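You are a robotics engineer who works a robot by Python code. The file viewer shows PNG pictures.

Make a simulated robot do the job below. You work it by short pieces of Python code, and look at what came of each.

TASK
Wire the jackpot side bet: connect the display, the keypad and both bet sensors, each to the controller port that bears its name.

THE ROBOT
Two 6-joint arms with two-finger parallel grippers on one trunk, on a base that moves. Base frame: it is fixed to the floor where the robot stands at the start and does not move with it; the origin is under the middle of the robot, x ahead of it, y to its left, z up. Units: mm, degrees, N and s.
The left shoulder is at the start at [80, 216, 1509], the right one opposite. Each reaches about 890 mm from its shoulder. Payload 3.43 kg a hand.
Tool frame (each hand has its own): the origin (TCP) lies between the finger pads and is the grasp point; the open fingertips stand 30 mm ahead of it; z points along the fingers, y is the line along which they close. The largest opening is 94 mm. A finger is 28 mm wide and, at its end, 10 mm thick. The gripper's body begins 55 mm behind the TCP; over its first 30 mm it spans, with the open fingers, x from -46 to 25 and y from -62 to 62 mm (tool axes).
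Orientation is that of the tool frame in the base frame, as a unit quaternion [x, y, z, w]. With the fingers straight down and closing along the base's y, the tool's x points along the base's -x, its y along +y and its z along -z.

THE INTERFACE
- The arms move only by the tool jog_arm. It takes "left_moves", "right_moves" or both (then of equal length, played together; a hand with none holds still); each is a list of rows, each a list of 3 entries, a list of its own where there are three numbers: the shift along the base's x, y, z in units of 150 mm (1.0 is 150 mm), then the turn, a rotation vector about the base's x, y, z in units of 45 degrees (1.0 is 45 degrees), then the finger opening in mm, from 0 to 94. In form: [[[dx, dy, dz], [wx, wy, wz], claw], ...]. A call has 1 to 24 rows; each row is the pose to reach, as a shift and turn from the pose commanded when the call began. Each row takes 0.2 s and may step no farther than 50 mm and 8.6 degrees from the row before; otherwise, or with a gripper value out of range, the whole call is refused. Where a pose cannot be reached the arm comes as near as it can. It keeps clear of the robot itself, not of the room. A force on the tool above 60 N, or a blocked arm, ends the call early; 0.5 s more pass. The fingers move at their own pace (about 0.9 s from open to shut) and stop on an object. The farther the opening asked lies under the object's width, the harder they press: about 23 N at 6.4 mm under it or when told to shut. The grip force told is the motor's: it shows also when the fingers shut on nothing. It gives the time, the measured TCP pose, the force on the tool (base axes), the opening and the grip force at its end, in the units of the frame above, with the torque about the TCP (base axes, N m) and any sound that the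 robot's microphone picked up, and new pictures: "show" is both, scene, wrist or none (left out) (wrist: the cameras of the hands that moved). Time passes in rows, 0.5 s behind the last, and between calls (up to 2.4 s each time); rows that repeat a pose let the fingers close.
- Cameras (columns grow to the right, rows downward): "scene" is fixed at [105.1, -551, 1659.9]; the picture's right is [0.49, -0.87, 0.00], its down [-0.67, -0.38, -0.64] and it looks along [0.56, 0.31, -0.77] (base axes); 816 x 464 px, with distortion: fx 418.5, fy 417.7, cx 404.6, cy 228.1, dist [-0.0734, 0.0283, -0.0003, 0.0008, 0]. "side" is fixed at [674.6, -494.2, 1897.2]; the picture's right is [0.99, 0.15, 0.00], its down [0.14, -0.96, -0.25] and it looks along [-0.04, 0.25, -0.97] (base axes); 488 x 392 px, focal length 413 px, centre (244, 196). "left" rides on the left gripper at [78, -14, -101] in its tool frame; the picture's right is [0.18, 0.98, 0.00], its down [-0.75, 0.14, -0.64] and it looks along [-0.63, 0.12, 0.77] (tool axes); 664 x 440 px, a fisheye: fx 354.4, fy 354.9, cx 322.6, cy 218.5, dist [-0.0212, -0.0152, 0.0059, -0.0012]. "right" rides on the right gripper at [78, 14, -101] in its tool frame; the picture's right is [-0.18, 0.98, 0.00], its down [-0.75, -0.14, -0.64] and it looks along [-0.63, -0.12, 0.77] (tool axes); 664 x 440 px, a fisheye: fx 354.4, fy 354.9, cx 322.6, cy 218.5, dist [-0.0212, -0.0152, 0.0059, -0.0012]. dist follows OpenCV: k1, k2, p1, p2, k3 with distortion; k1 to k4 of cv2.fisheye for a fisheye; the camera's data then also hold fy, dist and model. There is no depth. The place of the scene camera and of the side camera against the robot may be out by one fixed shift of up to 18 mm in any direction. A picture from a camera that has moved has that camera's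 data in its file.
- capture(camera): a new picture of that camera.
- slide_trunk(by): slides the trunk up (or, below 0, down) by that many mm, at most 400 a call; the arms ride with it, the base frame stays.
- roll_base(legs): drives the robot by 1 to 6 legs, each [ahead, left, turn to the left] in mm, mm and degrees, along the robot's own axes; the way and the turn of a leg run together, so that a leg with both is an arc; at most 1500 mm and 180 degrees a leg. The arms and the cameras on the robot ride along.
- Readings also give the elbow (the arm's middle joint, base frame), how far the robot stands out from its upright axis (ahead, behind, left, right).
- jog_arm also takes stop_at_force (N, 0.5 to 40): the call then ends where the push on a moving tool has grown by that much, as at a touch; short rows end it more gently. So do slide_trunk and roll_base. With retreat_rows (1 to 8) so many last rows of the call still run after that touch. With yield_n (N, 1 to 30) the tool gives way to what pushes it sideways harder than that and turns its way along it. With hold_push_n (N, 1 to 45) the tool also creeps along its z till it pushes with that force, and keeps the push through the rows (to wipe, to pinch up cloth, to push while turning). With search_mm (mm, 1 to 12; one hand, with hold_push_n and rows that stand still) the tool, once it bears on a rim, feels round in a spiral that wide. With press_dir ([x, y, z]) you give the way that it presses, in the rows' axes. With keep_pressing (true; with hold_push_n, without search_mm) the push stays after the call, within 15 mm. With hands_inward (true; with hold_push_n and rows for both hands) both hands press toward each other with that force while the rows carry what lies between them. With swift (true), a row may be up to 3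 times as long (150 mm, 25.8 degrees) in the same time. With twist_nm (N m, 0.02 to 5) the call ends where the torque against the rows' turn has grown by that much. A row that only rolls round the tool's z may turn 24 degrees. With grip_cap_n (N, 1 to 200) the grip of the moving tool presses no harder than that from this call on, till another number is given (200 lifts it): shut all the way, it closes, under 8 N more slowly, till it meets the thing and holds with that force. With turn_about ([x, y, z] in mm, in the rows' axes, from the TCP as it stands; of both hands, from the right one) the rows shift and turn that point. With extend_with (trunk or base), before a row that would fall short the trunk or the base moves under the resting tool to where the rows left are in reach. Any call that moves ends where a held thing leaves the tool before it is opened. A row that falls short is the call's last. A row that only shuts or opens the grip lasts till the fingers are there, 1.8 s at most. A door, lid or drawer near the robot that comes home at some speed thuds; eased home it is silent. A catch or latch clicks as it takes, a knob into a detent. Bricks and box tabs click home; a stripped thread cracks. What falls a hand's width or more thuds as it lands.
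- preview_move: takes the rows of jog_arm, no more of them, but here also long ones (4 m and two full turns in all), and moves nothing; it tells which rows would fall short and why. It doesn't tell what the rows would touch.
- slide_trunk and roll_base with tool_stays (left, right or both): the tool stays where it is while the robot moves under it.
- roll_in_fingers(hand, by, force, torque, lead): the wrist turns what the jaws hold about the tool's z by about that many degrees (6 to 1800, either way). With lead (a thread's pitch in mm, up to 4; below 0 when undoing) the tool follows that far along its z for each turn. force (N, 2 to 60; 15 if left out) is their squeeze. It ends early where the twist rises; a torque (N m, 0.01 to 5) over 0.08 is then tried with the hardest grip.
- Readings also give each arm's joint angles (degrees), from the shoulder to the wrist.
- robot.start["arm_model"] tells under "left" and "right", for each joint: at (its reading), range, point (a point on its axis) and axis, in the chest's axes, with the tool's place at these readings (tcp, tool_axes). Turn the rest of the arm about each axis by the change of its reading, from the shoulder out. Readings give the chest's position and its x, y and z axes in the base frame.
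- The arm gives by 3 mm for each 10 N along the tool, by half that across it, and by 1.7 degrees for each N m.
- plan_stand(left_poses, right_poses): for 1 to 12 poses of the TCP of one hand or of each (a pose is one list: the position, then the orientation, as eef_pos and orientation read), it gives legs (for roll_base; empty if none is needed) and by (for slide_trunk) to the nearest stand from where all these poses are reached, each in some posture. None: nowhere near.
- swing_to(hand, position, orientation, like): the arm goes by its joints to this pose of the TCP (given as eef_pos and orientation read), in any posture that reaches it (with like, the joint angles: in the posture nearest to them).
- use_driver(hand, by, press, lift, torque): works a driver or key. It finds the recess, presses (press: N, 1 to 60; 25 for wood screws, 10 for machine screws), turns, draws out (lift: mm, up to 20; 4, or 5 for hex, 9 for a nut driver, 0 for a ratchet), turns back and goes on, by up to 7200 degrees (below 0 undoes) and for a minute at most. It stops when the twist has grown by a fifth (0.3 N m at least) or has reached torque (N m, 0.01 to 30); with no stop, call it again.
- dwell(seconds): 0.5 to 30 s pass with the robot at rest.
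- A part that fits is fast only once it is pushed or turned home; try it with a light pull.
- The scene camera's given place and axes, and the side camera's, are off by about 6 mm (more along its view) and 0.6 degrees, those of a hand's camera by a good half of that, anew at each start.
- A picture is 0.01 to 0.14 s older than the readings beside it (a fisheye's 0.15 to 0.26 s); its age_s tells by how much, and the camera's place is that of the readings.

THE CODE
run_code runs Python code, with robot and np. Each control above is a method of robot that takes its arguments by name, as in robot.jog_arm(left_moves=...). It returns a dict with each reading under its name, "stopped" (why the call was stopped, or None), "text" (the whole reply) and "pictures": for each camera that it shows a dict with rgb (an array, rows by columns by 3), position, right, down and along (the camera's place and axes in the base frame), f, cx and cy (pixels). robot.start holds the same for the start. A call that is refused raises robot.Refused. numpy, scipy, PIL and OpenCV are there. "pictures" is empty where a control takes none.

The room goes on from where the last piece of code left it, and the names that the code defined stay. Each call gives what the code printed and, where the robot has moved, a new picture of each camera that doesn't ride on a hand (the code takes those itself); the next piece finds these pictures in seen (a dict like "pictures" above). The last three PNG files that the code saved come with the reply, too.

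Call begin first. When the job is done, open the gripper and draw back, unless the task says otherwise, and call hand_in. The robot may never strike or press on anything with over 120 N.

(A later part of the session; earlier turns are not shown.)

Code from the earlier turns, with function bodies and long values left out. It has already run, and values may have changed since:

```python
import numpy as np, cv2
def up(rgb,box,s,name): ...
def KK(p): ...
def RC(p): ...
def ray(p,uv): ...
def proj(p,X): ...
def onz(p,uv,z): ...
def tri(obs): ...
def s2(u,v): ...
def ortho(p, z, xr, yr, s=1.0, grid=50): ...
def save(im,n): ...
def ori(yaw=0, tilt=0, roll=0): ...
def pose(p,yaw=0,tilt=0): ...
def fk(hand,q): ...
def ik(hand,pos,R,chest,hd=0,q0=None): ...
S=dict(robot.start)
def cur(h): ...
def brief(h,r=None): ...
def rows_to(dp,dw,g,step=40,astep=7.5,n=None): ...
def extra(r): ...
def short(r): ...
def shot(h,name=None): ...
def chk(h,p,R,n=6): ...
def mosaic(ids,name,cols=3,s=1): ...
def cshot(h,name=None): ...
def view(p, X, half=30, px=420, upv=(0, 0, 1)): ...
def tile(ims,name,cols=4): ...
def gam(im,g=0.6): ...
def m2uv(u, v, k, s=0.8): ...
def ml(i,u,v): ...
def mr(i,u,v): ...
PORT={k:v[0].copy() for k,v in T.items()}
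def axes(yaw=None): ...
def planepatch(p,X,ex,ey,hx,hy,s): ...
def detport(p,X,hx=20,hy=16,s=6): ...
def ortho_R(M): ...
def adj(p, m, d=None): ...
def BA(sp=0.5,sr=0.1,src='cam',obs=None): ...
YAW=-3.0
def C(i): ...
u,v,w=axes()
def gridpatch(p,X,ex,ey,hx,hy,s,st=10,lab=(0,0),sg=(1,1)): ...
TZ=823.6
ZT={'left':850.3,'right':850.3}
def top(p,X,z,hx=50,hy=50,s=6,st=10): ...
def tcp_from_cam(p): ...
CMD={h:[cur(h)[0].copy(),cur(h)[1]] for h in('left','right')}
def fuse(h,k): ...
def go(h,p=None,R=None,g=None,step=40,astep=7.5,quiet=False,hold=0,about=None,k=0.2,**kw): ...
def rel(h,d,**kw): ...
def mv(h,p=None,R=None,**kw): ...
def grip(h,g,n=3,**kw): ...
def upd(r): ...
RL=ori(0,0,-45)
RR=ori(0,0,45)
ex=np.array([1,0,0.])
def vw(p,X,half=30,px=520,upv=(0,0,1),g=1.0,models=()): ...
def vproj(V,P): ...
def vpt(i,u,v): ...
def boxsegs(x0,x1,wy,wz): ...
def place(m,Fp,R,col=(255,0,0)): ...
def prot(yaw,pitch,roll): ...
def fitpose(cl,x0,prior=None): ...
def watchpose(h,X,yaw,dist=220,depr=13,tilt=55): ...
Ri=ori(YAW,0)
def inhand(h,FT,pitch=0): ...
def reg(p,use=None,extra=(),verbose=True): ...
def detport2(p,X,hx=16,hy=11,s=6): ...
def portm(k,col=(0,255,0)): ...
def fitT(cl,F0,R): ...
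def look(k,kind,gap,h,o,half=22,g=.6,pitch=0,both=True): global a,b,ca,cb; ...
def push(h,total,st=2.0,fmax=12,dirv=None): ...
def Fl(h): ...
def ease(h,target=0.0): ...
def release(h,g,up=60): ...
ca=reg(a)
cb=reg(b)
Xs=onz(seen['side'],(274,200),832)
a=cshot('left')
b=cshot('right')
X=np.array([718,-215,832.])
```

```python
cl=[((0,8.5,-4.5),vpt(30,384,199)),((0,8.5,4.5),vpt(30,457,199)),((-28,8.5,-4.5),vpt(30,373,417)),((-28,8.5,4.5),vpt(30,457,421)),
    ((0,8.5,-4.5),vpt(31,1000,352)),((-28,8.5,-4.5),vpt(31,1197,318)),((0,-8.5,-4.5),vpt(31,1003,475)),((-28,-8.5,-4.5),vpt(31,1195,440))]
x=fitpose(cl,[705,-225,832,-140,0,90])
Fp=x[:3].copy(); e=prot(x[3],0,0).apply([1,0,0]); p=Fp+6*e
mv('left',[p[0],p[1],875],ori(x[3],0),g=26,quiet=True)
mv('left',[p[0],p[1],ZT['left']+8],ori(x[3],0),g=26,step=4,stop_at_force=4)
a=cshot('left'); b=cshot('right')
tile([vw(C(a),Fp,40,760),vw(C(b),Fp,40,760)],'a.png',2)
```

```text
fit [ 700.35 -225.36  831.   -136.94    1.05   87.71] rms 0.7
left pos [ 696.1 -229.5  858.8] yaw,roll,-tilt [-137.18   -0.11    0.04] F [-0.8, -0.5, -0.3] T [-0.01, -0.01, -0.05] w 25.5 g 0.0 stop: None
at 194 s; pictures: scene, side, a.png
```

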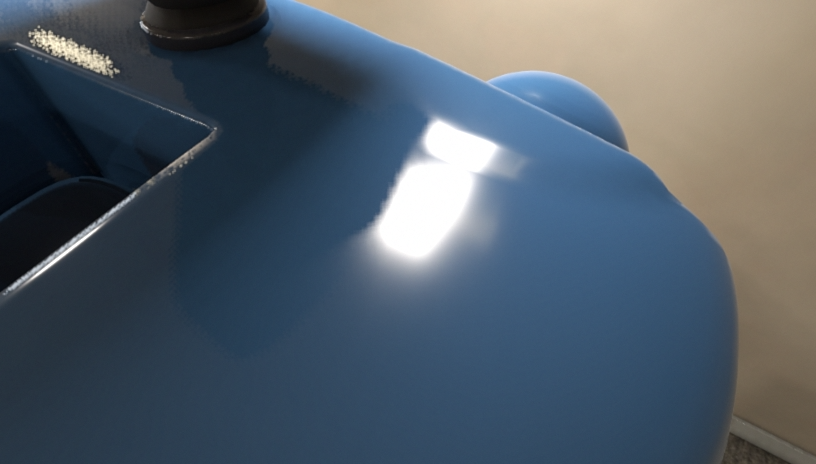

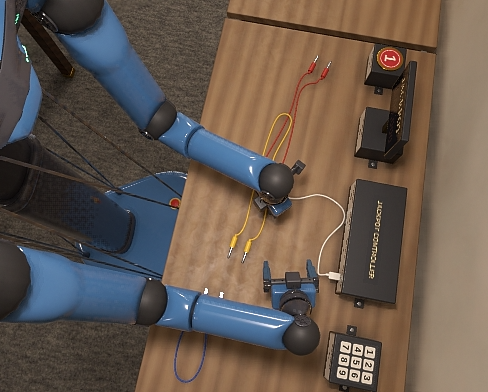

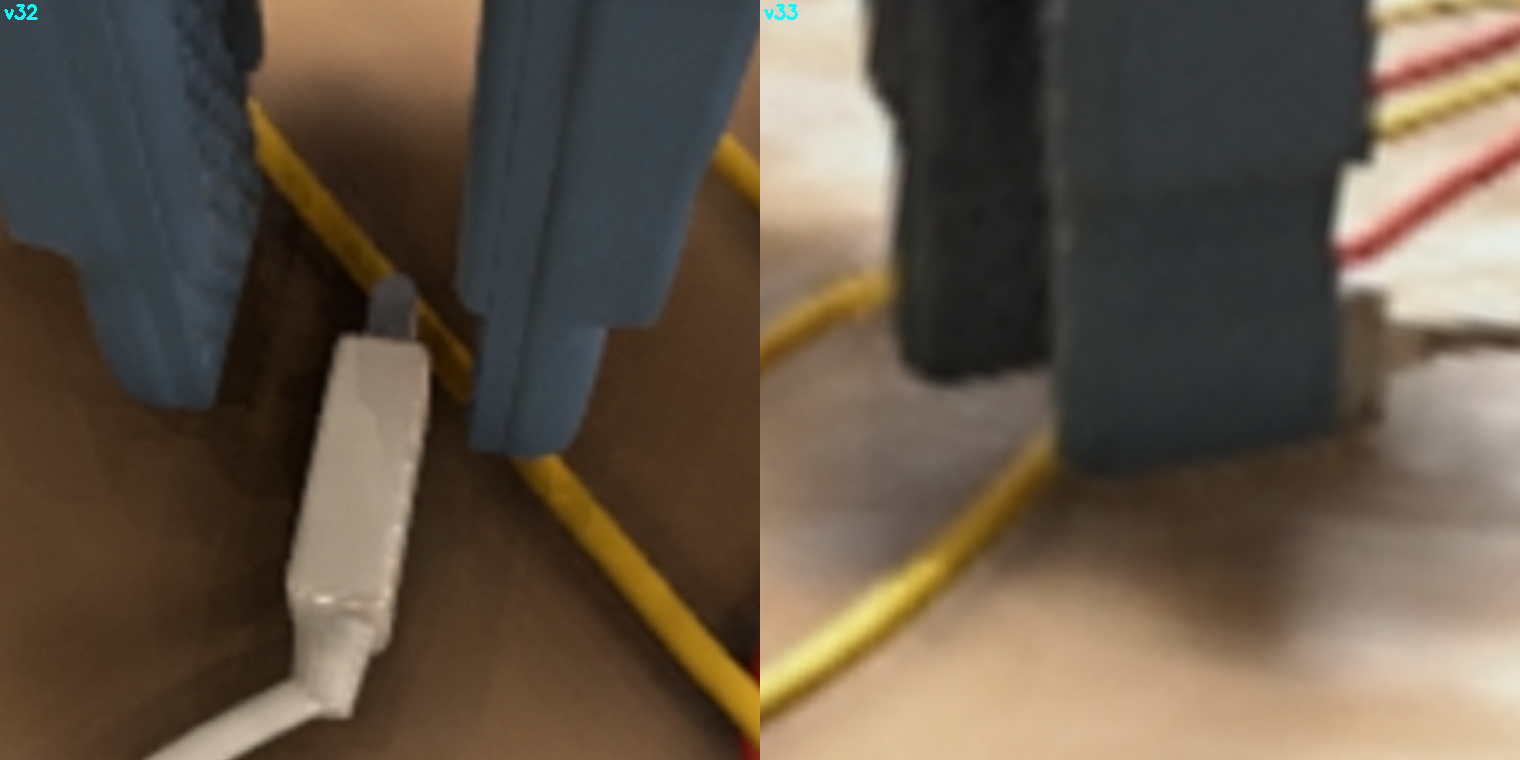

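```python
mv('right',[770,-500,920],ori(40,20,10),g=34,quiet=True)
rel('left',prot(x[3],0,0).apply([-0.5,-1,0])+[0,0,-0.7],quiet=True)
grip('left',0); assert 7<S['left_gripper_width']<10
rel('left',[0,0,40],step=8,quiet=True)
mv('left',[730,-300,900],ori(-80,0),step=15,astep=5,quiet=True)
mv('left',[776,-360,900],ori(0,0),step=15,astep=6)
F=np.array([770,-370,875.])
pl=F+5.5*ex-RL.apply([0,0,26.5]); pr=F-25*ex-RR.apply([0,0,20])
mv('left',pl,RL,step=15,astep=5)
mv('right',[745,-480,920],ori(0,5,25),quiet=True)
mv('right',pr-RR.apply([0,0,35]),RR)
a=cshot('left'); b=cshot('right')
m=[place('white',F,prot(0,0,45))]
mosaic([a['id'],b['id']],'b.png',2,1.2)
tile([vw(C(a),F-15*ex,35,760,upv=ex,models=m),vw(C(b),F-15*ex,35,760,upv=ex,models=m)],'a.png',2)
```

```text
left pos [ 694.8 -228.1  857.6] yaw,roll,-tilt [-137.18   -0.11    0.04] F [0.1, 0.3, -1.1] T [-0.01, 0.0, 0.03] w 8.4 g 23.2 stop: None
left pos [ 776.2 -360.6  899.2] yaw,roll,-tilt [0.11 0.11 0.11] F [-0.2, -0.4, 0.3] T [-0.02, 0.0, 0.0] w 8.3 g 22.5 stop: None
left pos [ 775.1 -351.3  894.3] yaw,roll,-tilt [ -0.06 -45.28  -0.15] F [0.2, -0.6, -0.1] T [-0.02, -0.05, 0.0] w 8.3 g 23.1 stop: None
right pos [ 746.5 -407.9  914.3] yaw,roll,-tilt [ 0.06 44.92 -0.15] F [0.1, -0.7, 0.0] T [0.0, 0.0, -0.01] w 33.8 g 0.0 stop: None
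at 211 s; pictures: scene, side, b.png, a.png
```

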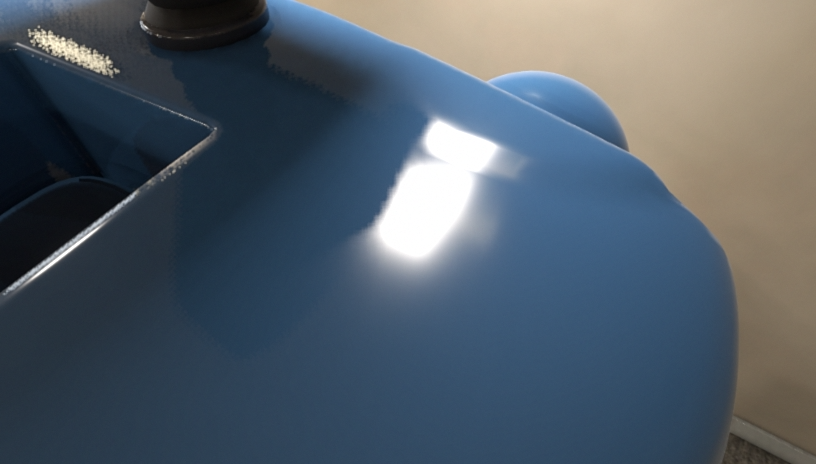

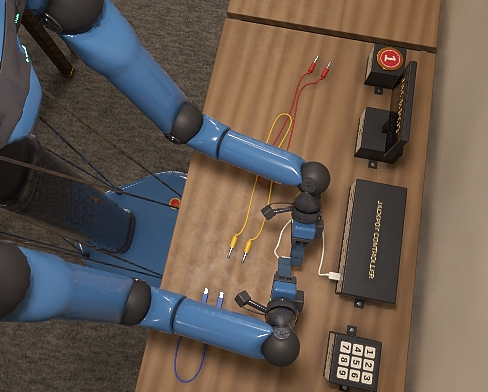

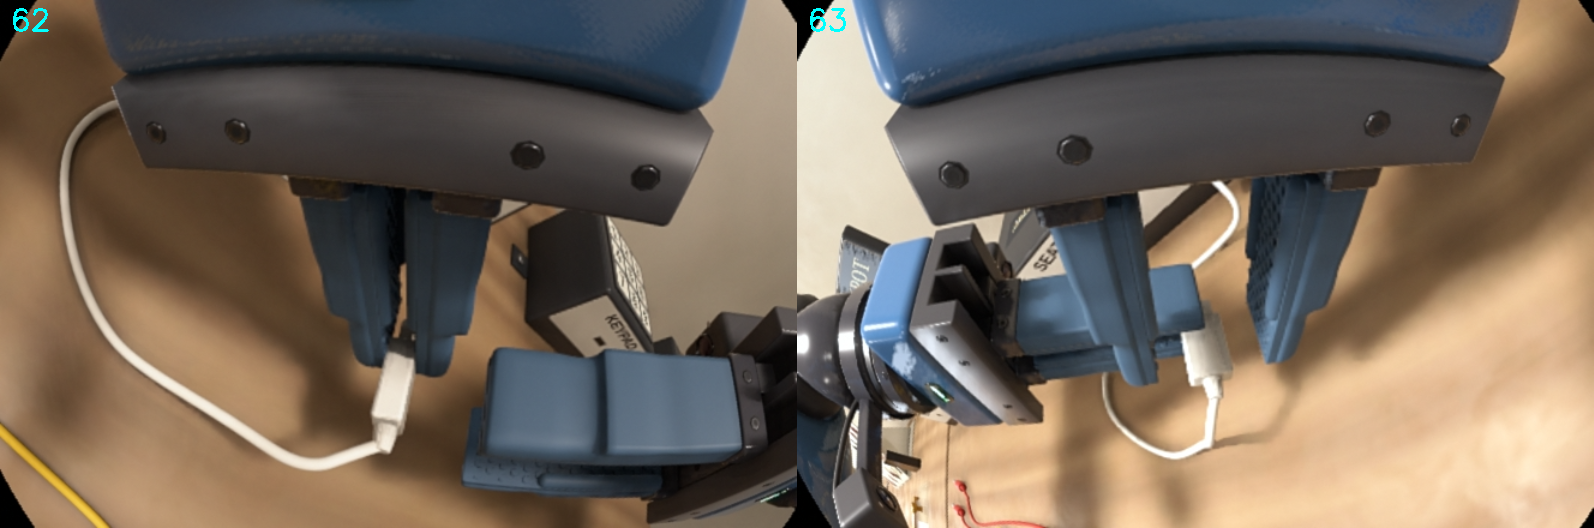

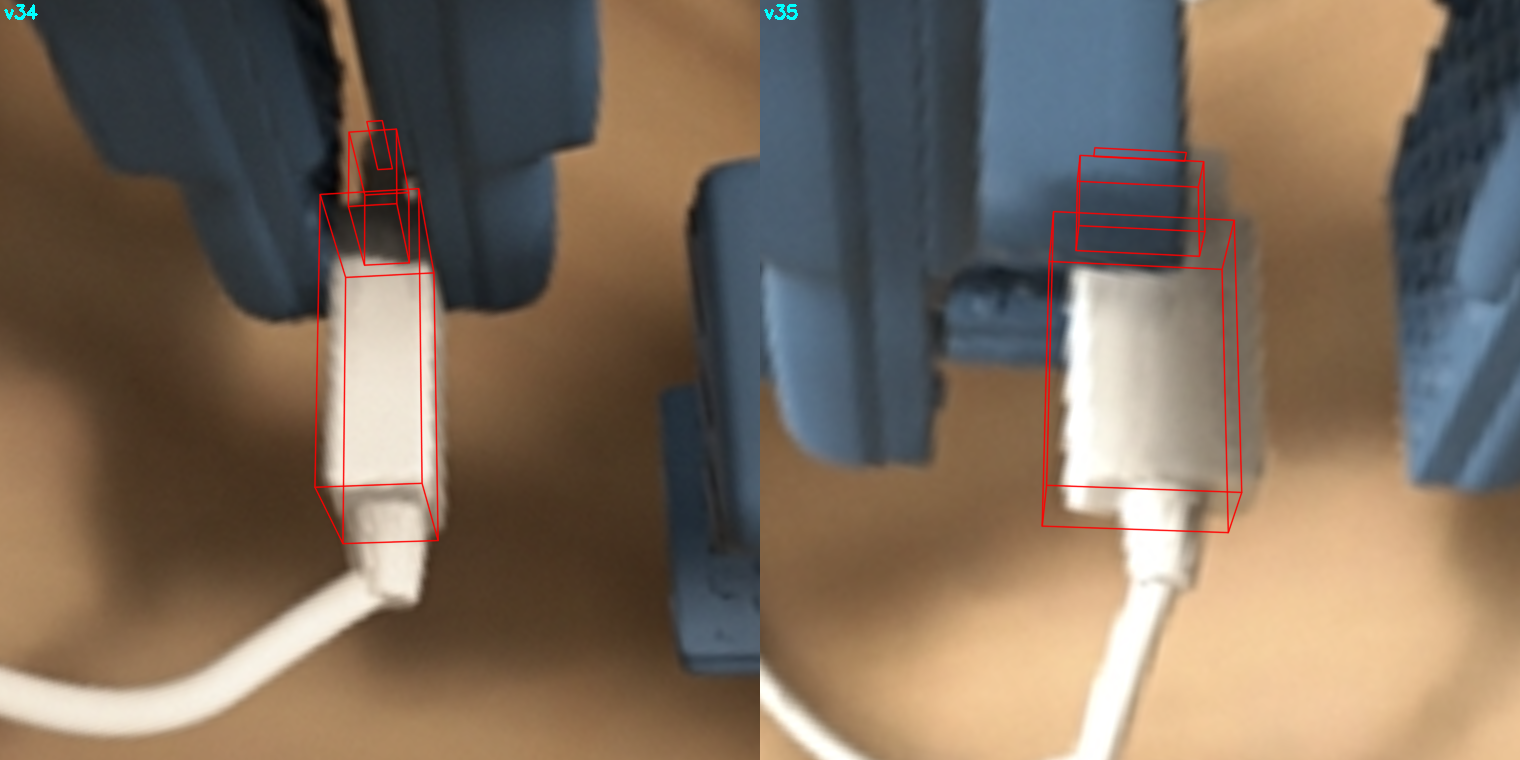

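```python
rel('right',RL.apply([0,0,1.2])-1.0*ex,quiet=True)
r=rel('right',RR.apply([0,0,34]),step=4,stop_at_force=4); assert not short(r)
grip('right',0); assert 13<S['right_gripper_width']<19
grip('left',26,quiet=True)
r=rel('left',RL.apply([0,0,-50])+[5,0,0],step=8); brief('right')
mv('left',[770,-280,940],ori(-30,20,-15),g=0,quiet=True)
FT=np.array([-25,0,20.0])
mv('right',[780,-500,892],Ri,step=12,astep=4)
mv('right',PORT['K']-28*u-Ri.apply(FT),Ri,step=12)
a=cshot('left'); b=cshot('right'); mosaic([a['id'],b['id']],'b.png',2,1.2)
```

```text
right pos [ 745.3 -385.6  889. ] yaw,roll,-tilt [-0.   45.28  0.  ] F [-0.2, 0.5, -0.6] T [0.0, -0.01, 0.0] w 33.8 g 0.1 stop: None
right pos [ 745.5 -385.6  888.7] yaw,roll,-tilt [-0.21 45.18  0.21] F [0.1, -0.1, -0.5] T [-0.01, 0.0, -0.05] w 16.0 g 22.9 stop: None
left pos [ 779.9 -315.7  929. ] yaw,roll,-tilt [ -0.15 -45.28  -0.06] F [-0.2, -0.2, 0.2] T [-0.01, 0.0, -0.03] w 26.7 g 0.0 stop: None
right pos [ 745.5 -385.5  888.7] yaw,roll,-tilt [-0.   45.18  0.  ] F [-1.2, 0.4, -0.5] T [-0.04, 0.03, -0.02] w 16.0 g 23.4 stop: None
right pos [ 780.2 -501.   890.5] yaw,roll,-tilt [-2.75 -0.12  0.34] F [0.7, -0.2, -0.5] T [0.0, 0.04, -0.01] w 16.0 g 23.0 stop: None
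right pos [ 827.4 -572.8  883.6] yaw,roll,-tilt [-2.75 -0.01  0.34] F [0.4, 0.1, -0.1] T [0.02, 0.03, -0.01] w 16.0 g 22.8 stop: None
at 226 s; pictures: scene, side, b.png
```

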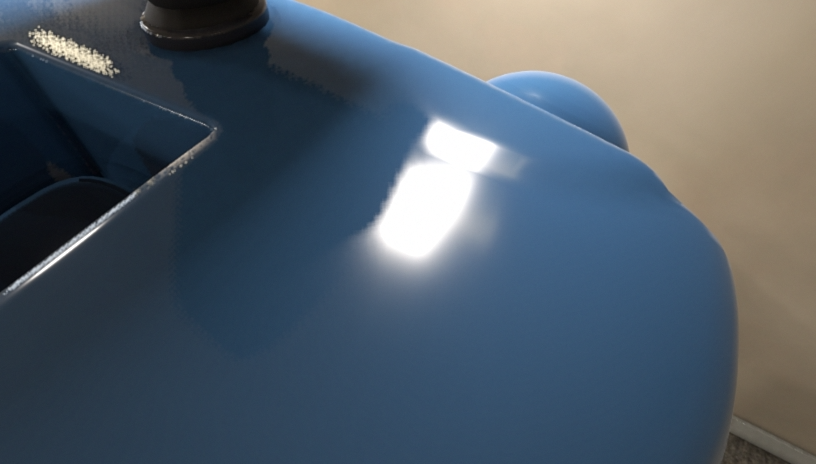

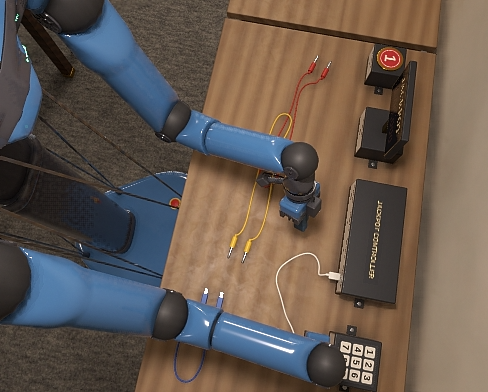

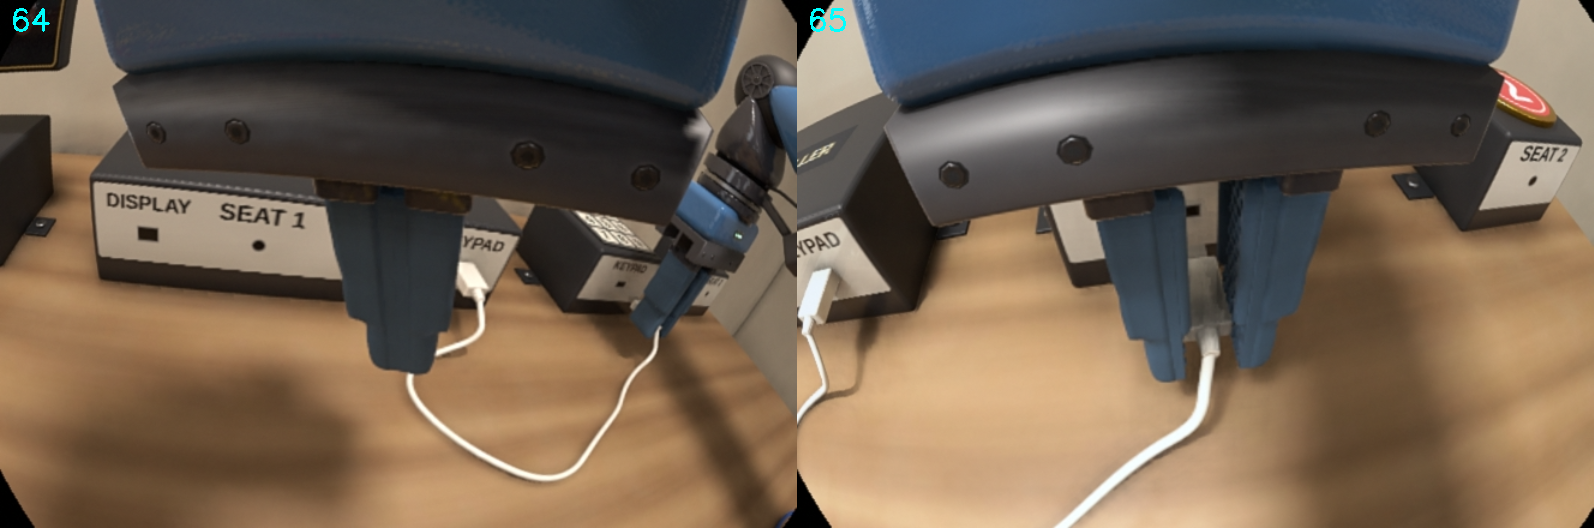

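```python
p,R=watchpose('left',PORT['K']-12*u,-74,225,16,52); print(p,chk('left',p,R))
mv('left',p+[-30,40,25],R,quiet=True); mv('left',p,R)
look('K','white',28,'right','left',22)
```

```text
[ 858.97 -485.39  924.9 ] (0, np.float64(1030.0), array([-28.,  34.,  56.,  43., -57., -59.]))
left pos [ 857.9 -483.7  926.4] yaw,roll,-tilt [-74.12  -0.25 -52.03] F [-0.3, -0.1, 0.3] T [0.02, 0.02, 0.01] w 0.0 g 18.2 stop: None
reg 66 ['K'] [-0.26 -0.04 -0.15  0.01  0.01 -0.02] res [-0.01 -0.01]
reg 67 ['S2'] [ 0.27 -0.04  0.35 -0.03 -0.03  0.02] res [-0.    0.03]
at 230 s; pictures: scene, side, a.png
```

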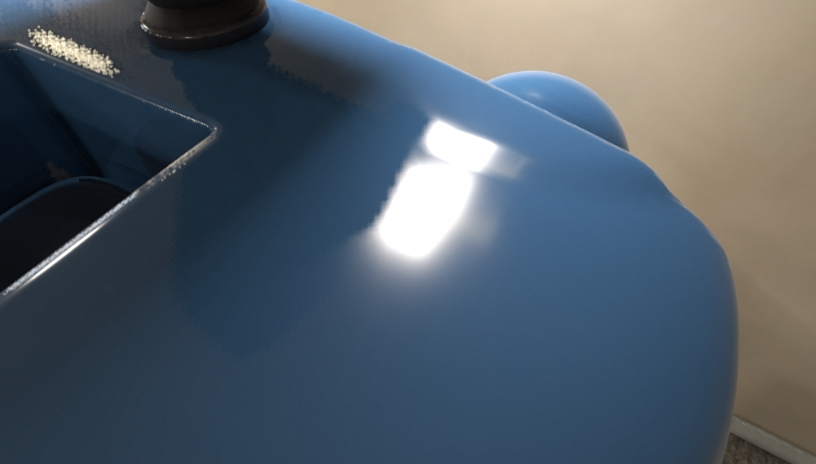

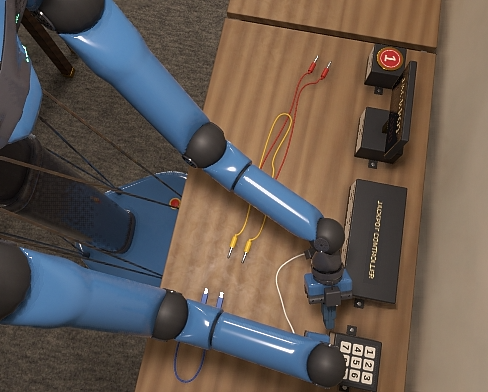

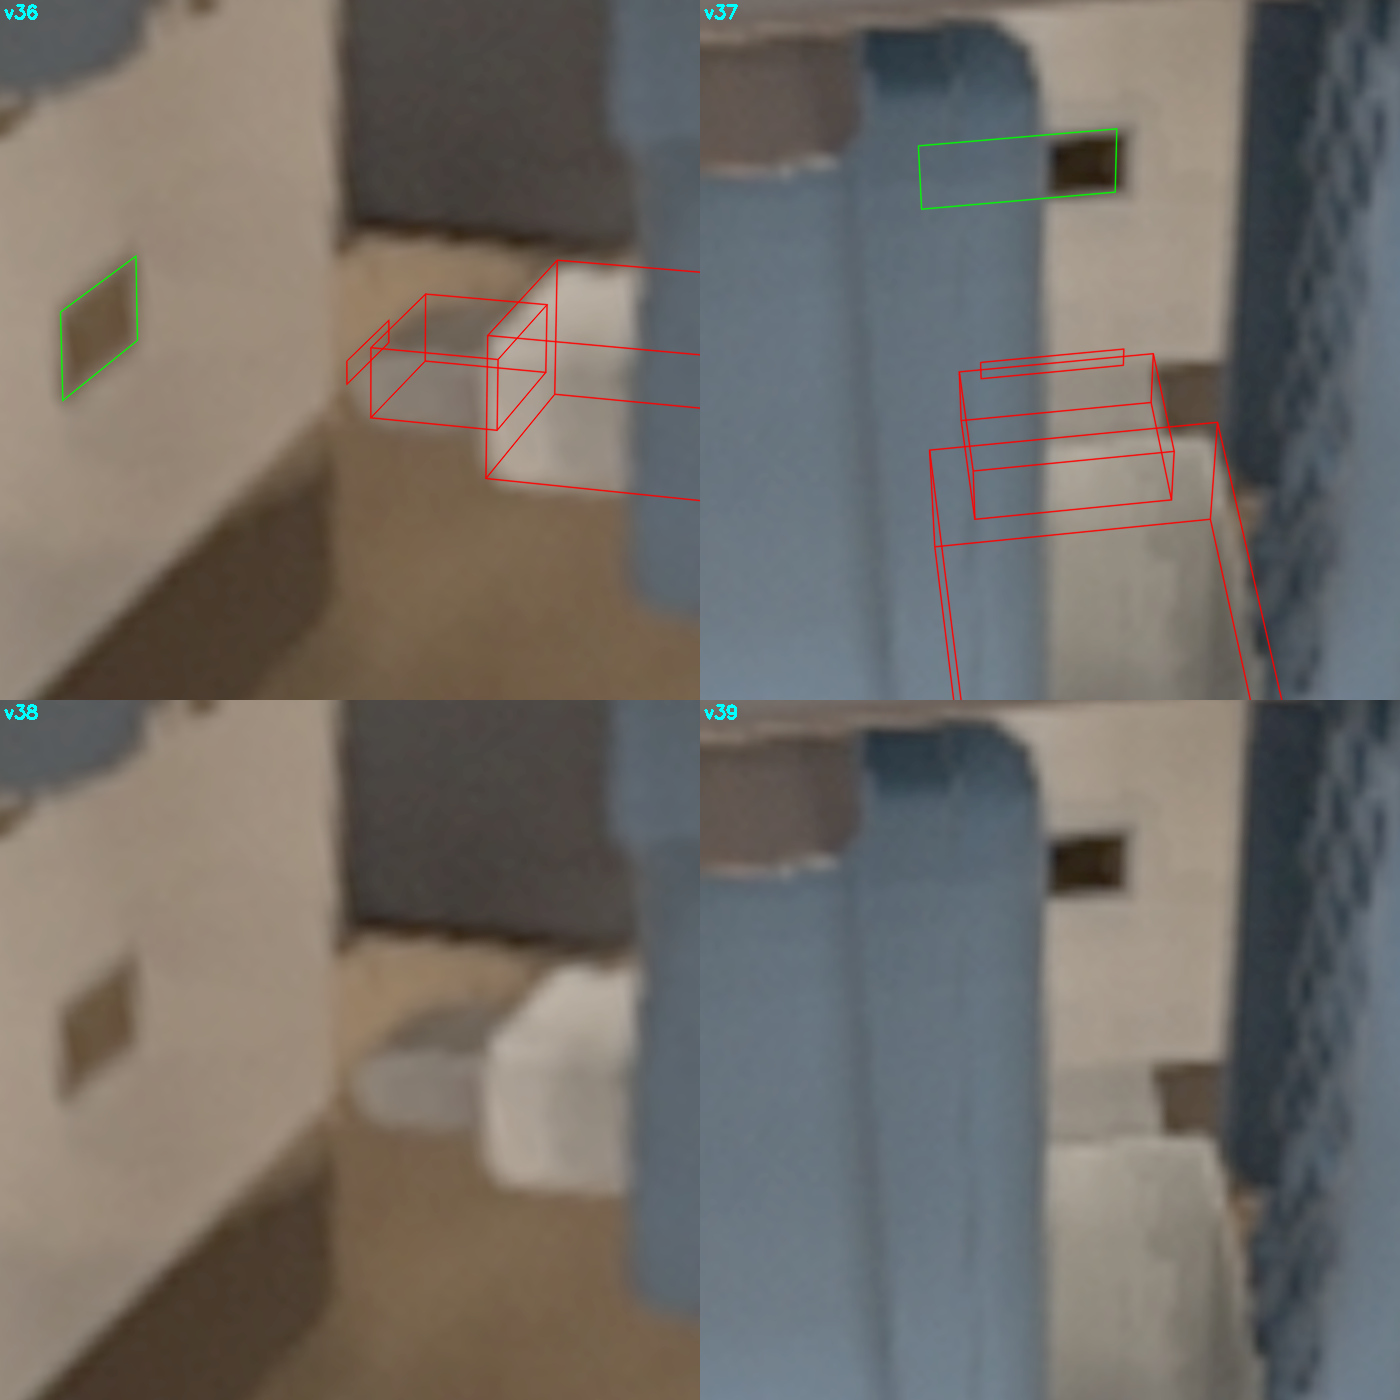

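```python
rel('right',14*u-0.8*v+0.3*w,step=3)
look('K','white',14,'right','left',18)
```

```text
right pos [ 841.7 -576.   883.6] yaw,roll,-tilt [-2.75 -0.01  0.34] F [0.3, -0.5, 0.6] T [0.0, -0.02, 0.02] w 16.0 g 23.1 stop: None
reg 68 ['K'] [-0.28 -0.03 -0.2   0.02  0.01 -0.02] res [-0.01 -0.02]
reg 69 ['S2'] [ 0.24  0.2  -0.19  0.03 -0.    0.03] res [ 0.03 -0.  ]
at 232 s; pictures: scene, side, a.png
```

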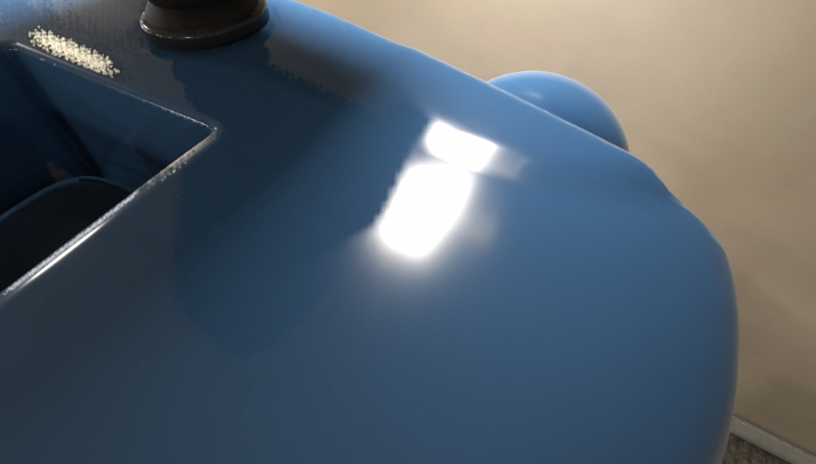

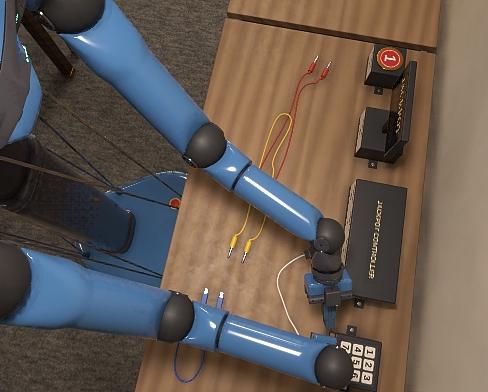

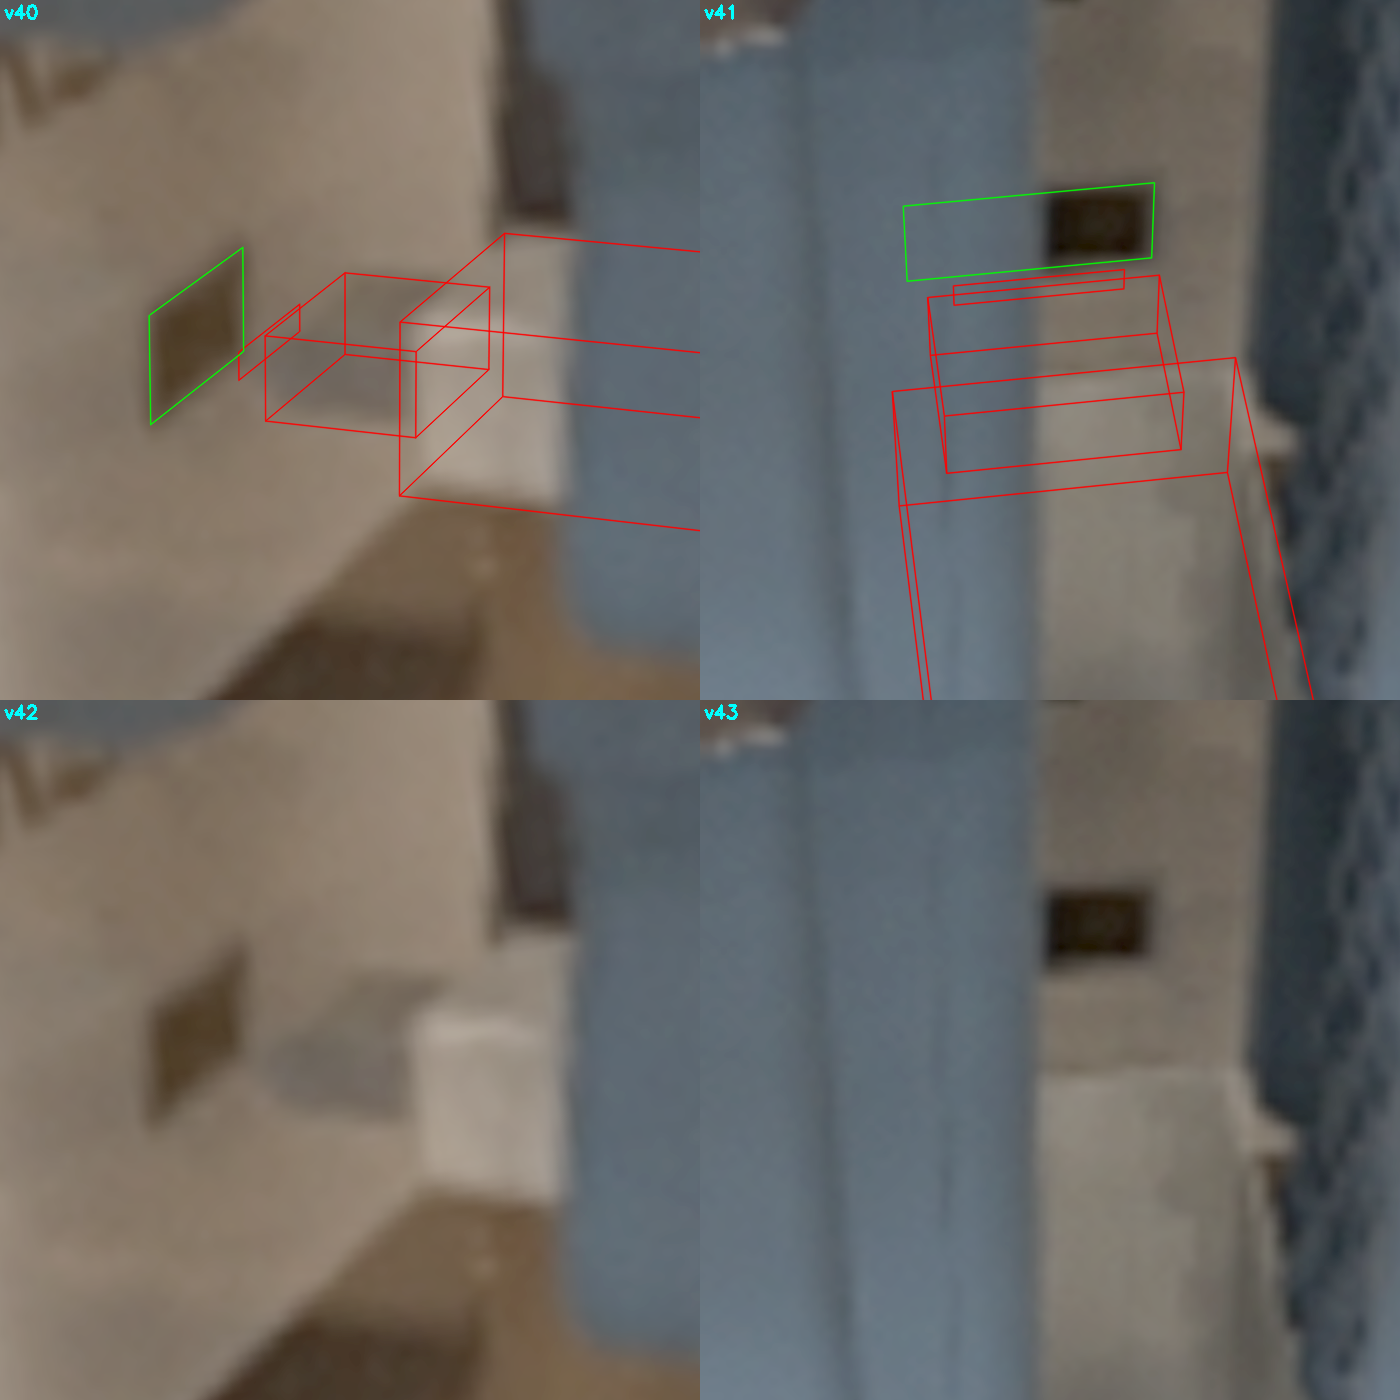

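```python
def push(h,total,st=2.0,fmax=12,after=None):
    done=0; p0=CMD[h][0].copy(); snapped=False
    while done<total-1e-6:
        s=min(st,total-done); r=rel(h,u*s,step=1.0,quiet=True,hold=2); done+=s
        f=Fl(h); snapped|='heard' in r['text']
        print('cmd %.1f meas %.1f'%(done,(cur(h)[0]-p0)@u),'F',f,'T',S[h+'_torque'],'w',S[h+'_gripper_width'])
        if short(r) or np.linalg.norm(f)>fmax or (snapped and after and -f[0]>after): break
    return snapped
rel('right',0.3*v-0.1*w,quiet=True)
print(push('right',28,2,19,after=14))
look('K','white',0,'right','left',22)
```

```text
cmd 2.0 meas 2.5 F [-0.12  0.29 -2.  ] T [-0.02, 0.02, -0.03] w 16.0
cmd 4.0 meas 4.0 F [ 0.23 -0.49  0.6 ] T [0.01, 0.02, 0.05] w 16.0
cmd 6.0 meas 6.3 F [-0.49 -0.13 -0.1 ] T [0.03, 0.05, -0.01] w 16.0
cmd 8.0 meas 7.5 F [-2.7  -0.14 -1.8 ] T [0.03, 0.14, 0.04] w 16.0
cmd 10.0 meas 6.8 F [-5.49 -0.29 -2.3 ] T [0.0, 0.17, -0.01] w 16.0
cmd 12.0 meas 10.4 F [-7.01  0.03 -1.  ] T [0.01, 0.19, 0.01] w 16.0
cmd 14.0 meas 10.1 F [-9.78 -0.71 -0.6 ] T [0.04, 0.27, 0.02] w 16.0
cmd 16.0 meas 10.5 F [-11.94   0.48  -1.1 ] T [0.02, 0.22, 0.03] w 16.0
  >> heard: snap
cmd 18.0 meas 13.3 F [-9.46  0.81 -0.3 ] T [0.03, 0.27, 0.05] w 16.0
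cmd 20.0 meas 13.6 F [-15.42  -0.01  -0.8 ] T [0.02, 0.28, 0.03] w 16.0
True
reg 70 [] [0. 0. 0. 0. 0. 0.] res []
reg 71 ['S2'] [ 0.03  0.12 -0.22  0.03  0.01  0.01] res [ 0.02 -0.01]
at 242 s; pictures: scene, side, a.png
```

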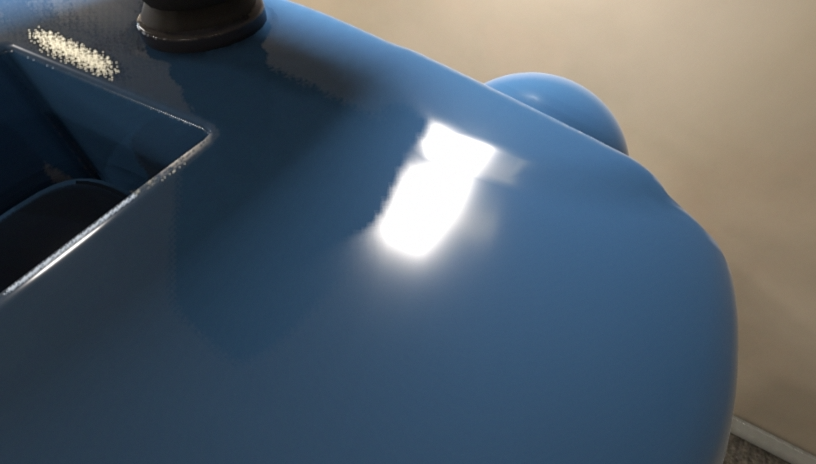

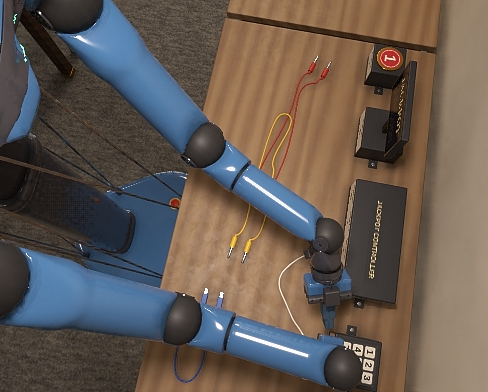

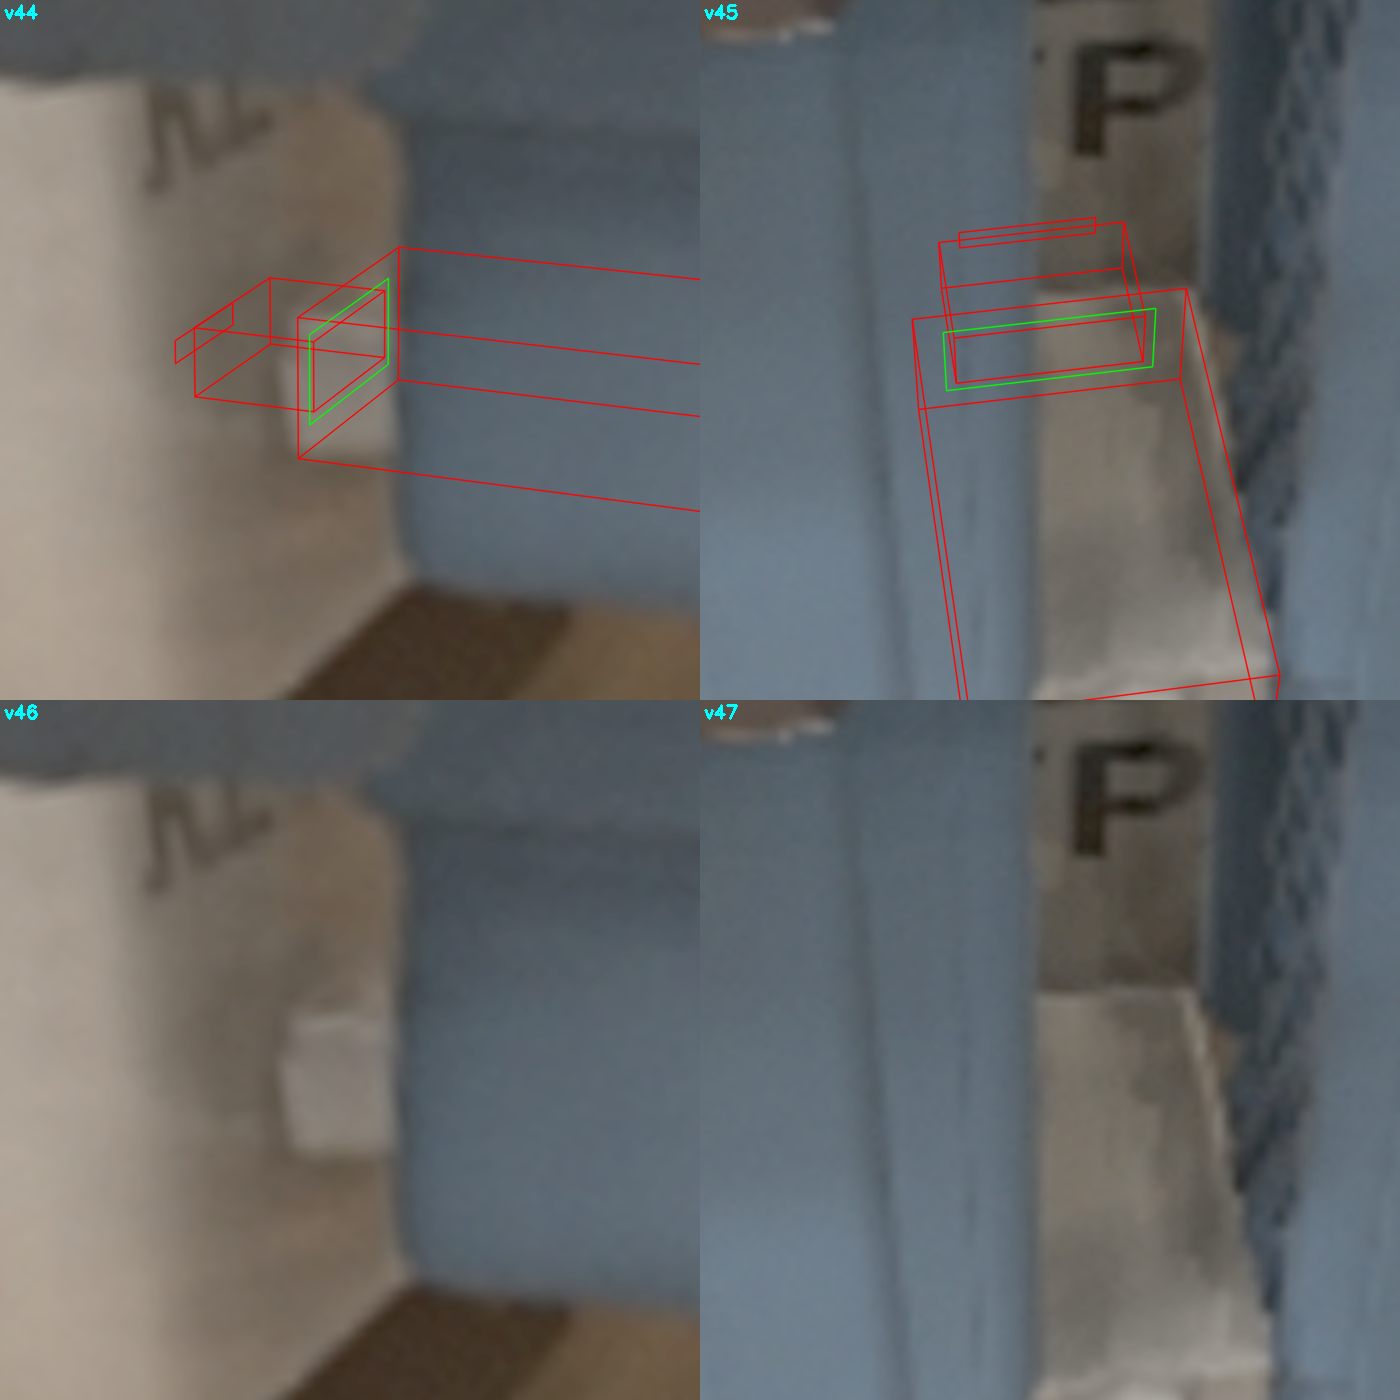

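```python
release('right',32,55)
a=cshot('left'); b=cshot('right')
tile([vw(C(a),PORT['K']-15*u,35,600,g=.7),vw(C(b),PORT['K']-15*u,35,600,g=.7)],'b.png',2)
mv('left',[790,-380,950],ori(-80,30),g=70,quiet=True)
mv('left',[650,-335,895],ori(-100,0),g=70)
mv('right',[780,-600,940],ori(30,15),g=94,quiet=True)
mv('right',[620,-520,900],ori(60,25),g=94)
a=cshot('left'); b=cshot('right')
mosaic([a['id'],b['id']],'c.png',2,1.2)
save(top(a,(635,-350),TZ+6.5,70,60,7),'a.png')
```

```text
eased [ 3.14 -0.74 -1.8 ] [ 854.7 -575.2  882.6]
eased [ 0.7   1.94 -4.  ] [ 854.8 -575.3  882.9]
right pos [ 853.9 -576.5  938.8] yaw,roll,-tilt [-2.98  0.    0.  ] F [0.3, -0.1, -0.9] T [0.06, 0.02, -0.02] w 31.9 g 0.1 stop: None
left pos [ 648.9 -334.9  895.9] yaw,roll,-tilt [-100.23    0.4     0.12] F [0.1, 0.8, 0.1] T [0.0, -0.01, -0.04] w 69.7 g 0.0 stop: None
right pos [ 620.7 -519.5  900.6] yaw,roll,-tilt [ 59.83   0.16 -24.73] F [0.1, -0.5, -0.2] T [-0.02, 0.0, 0.0] w 93.5 g 0.0 stop: None
at 258 s; pictures: scene, side, b.png, c.png, a.png
```

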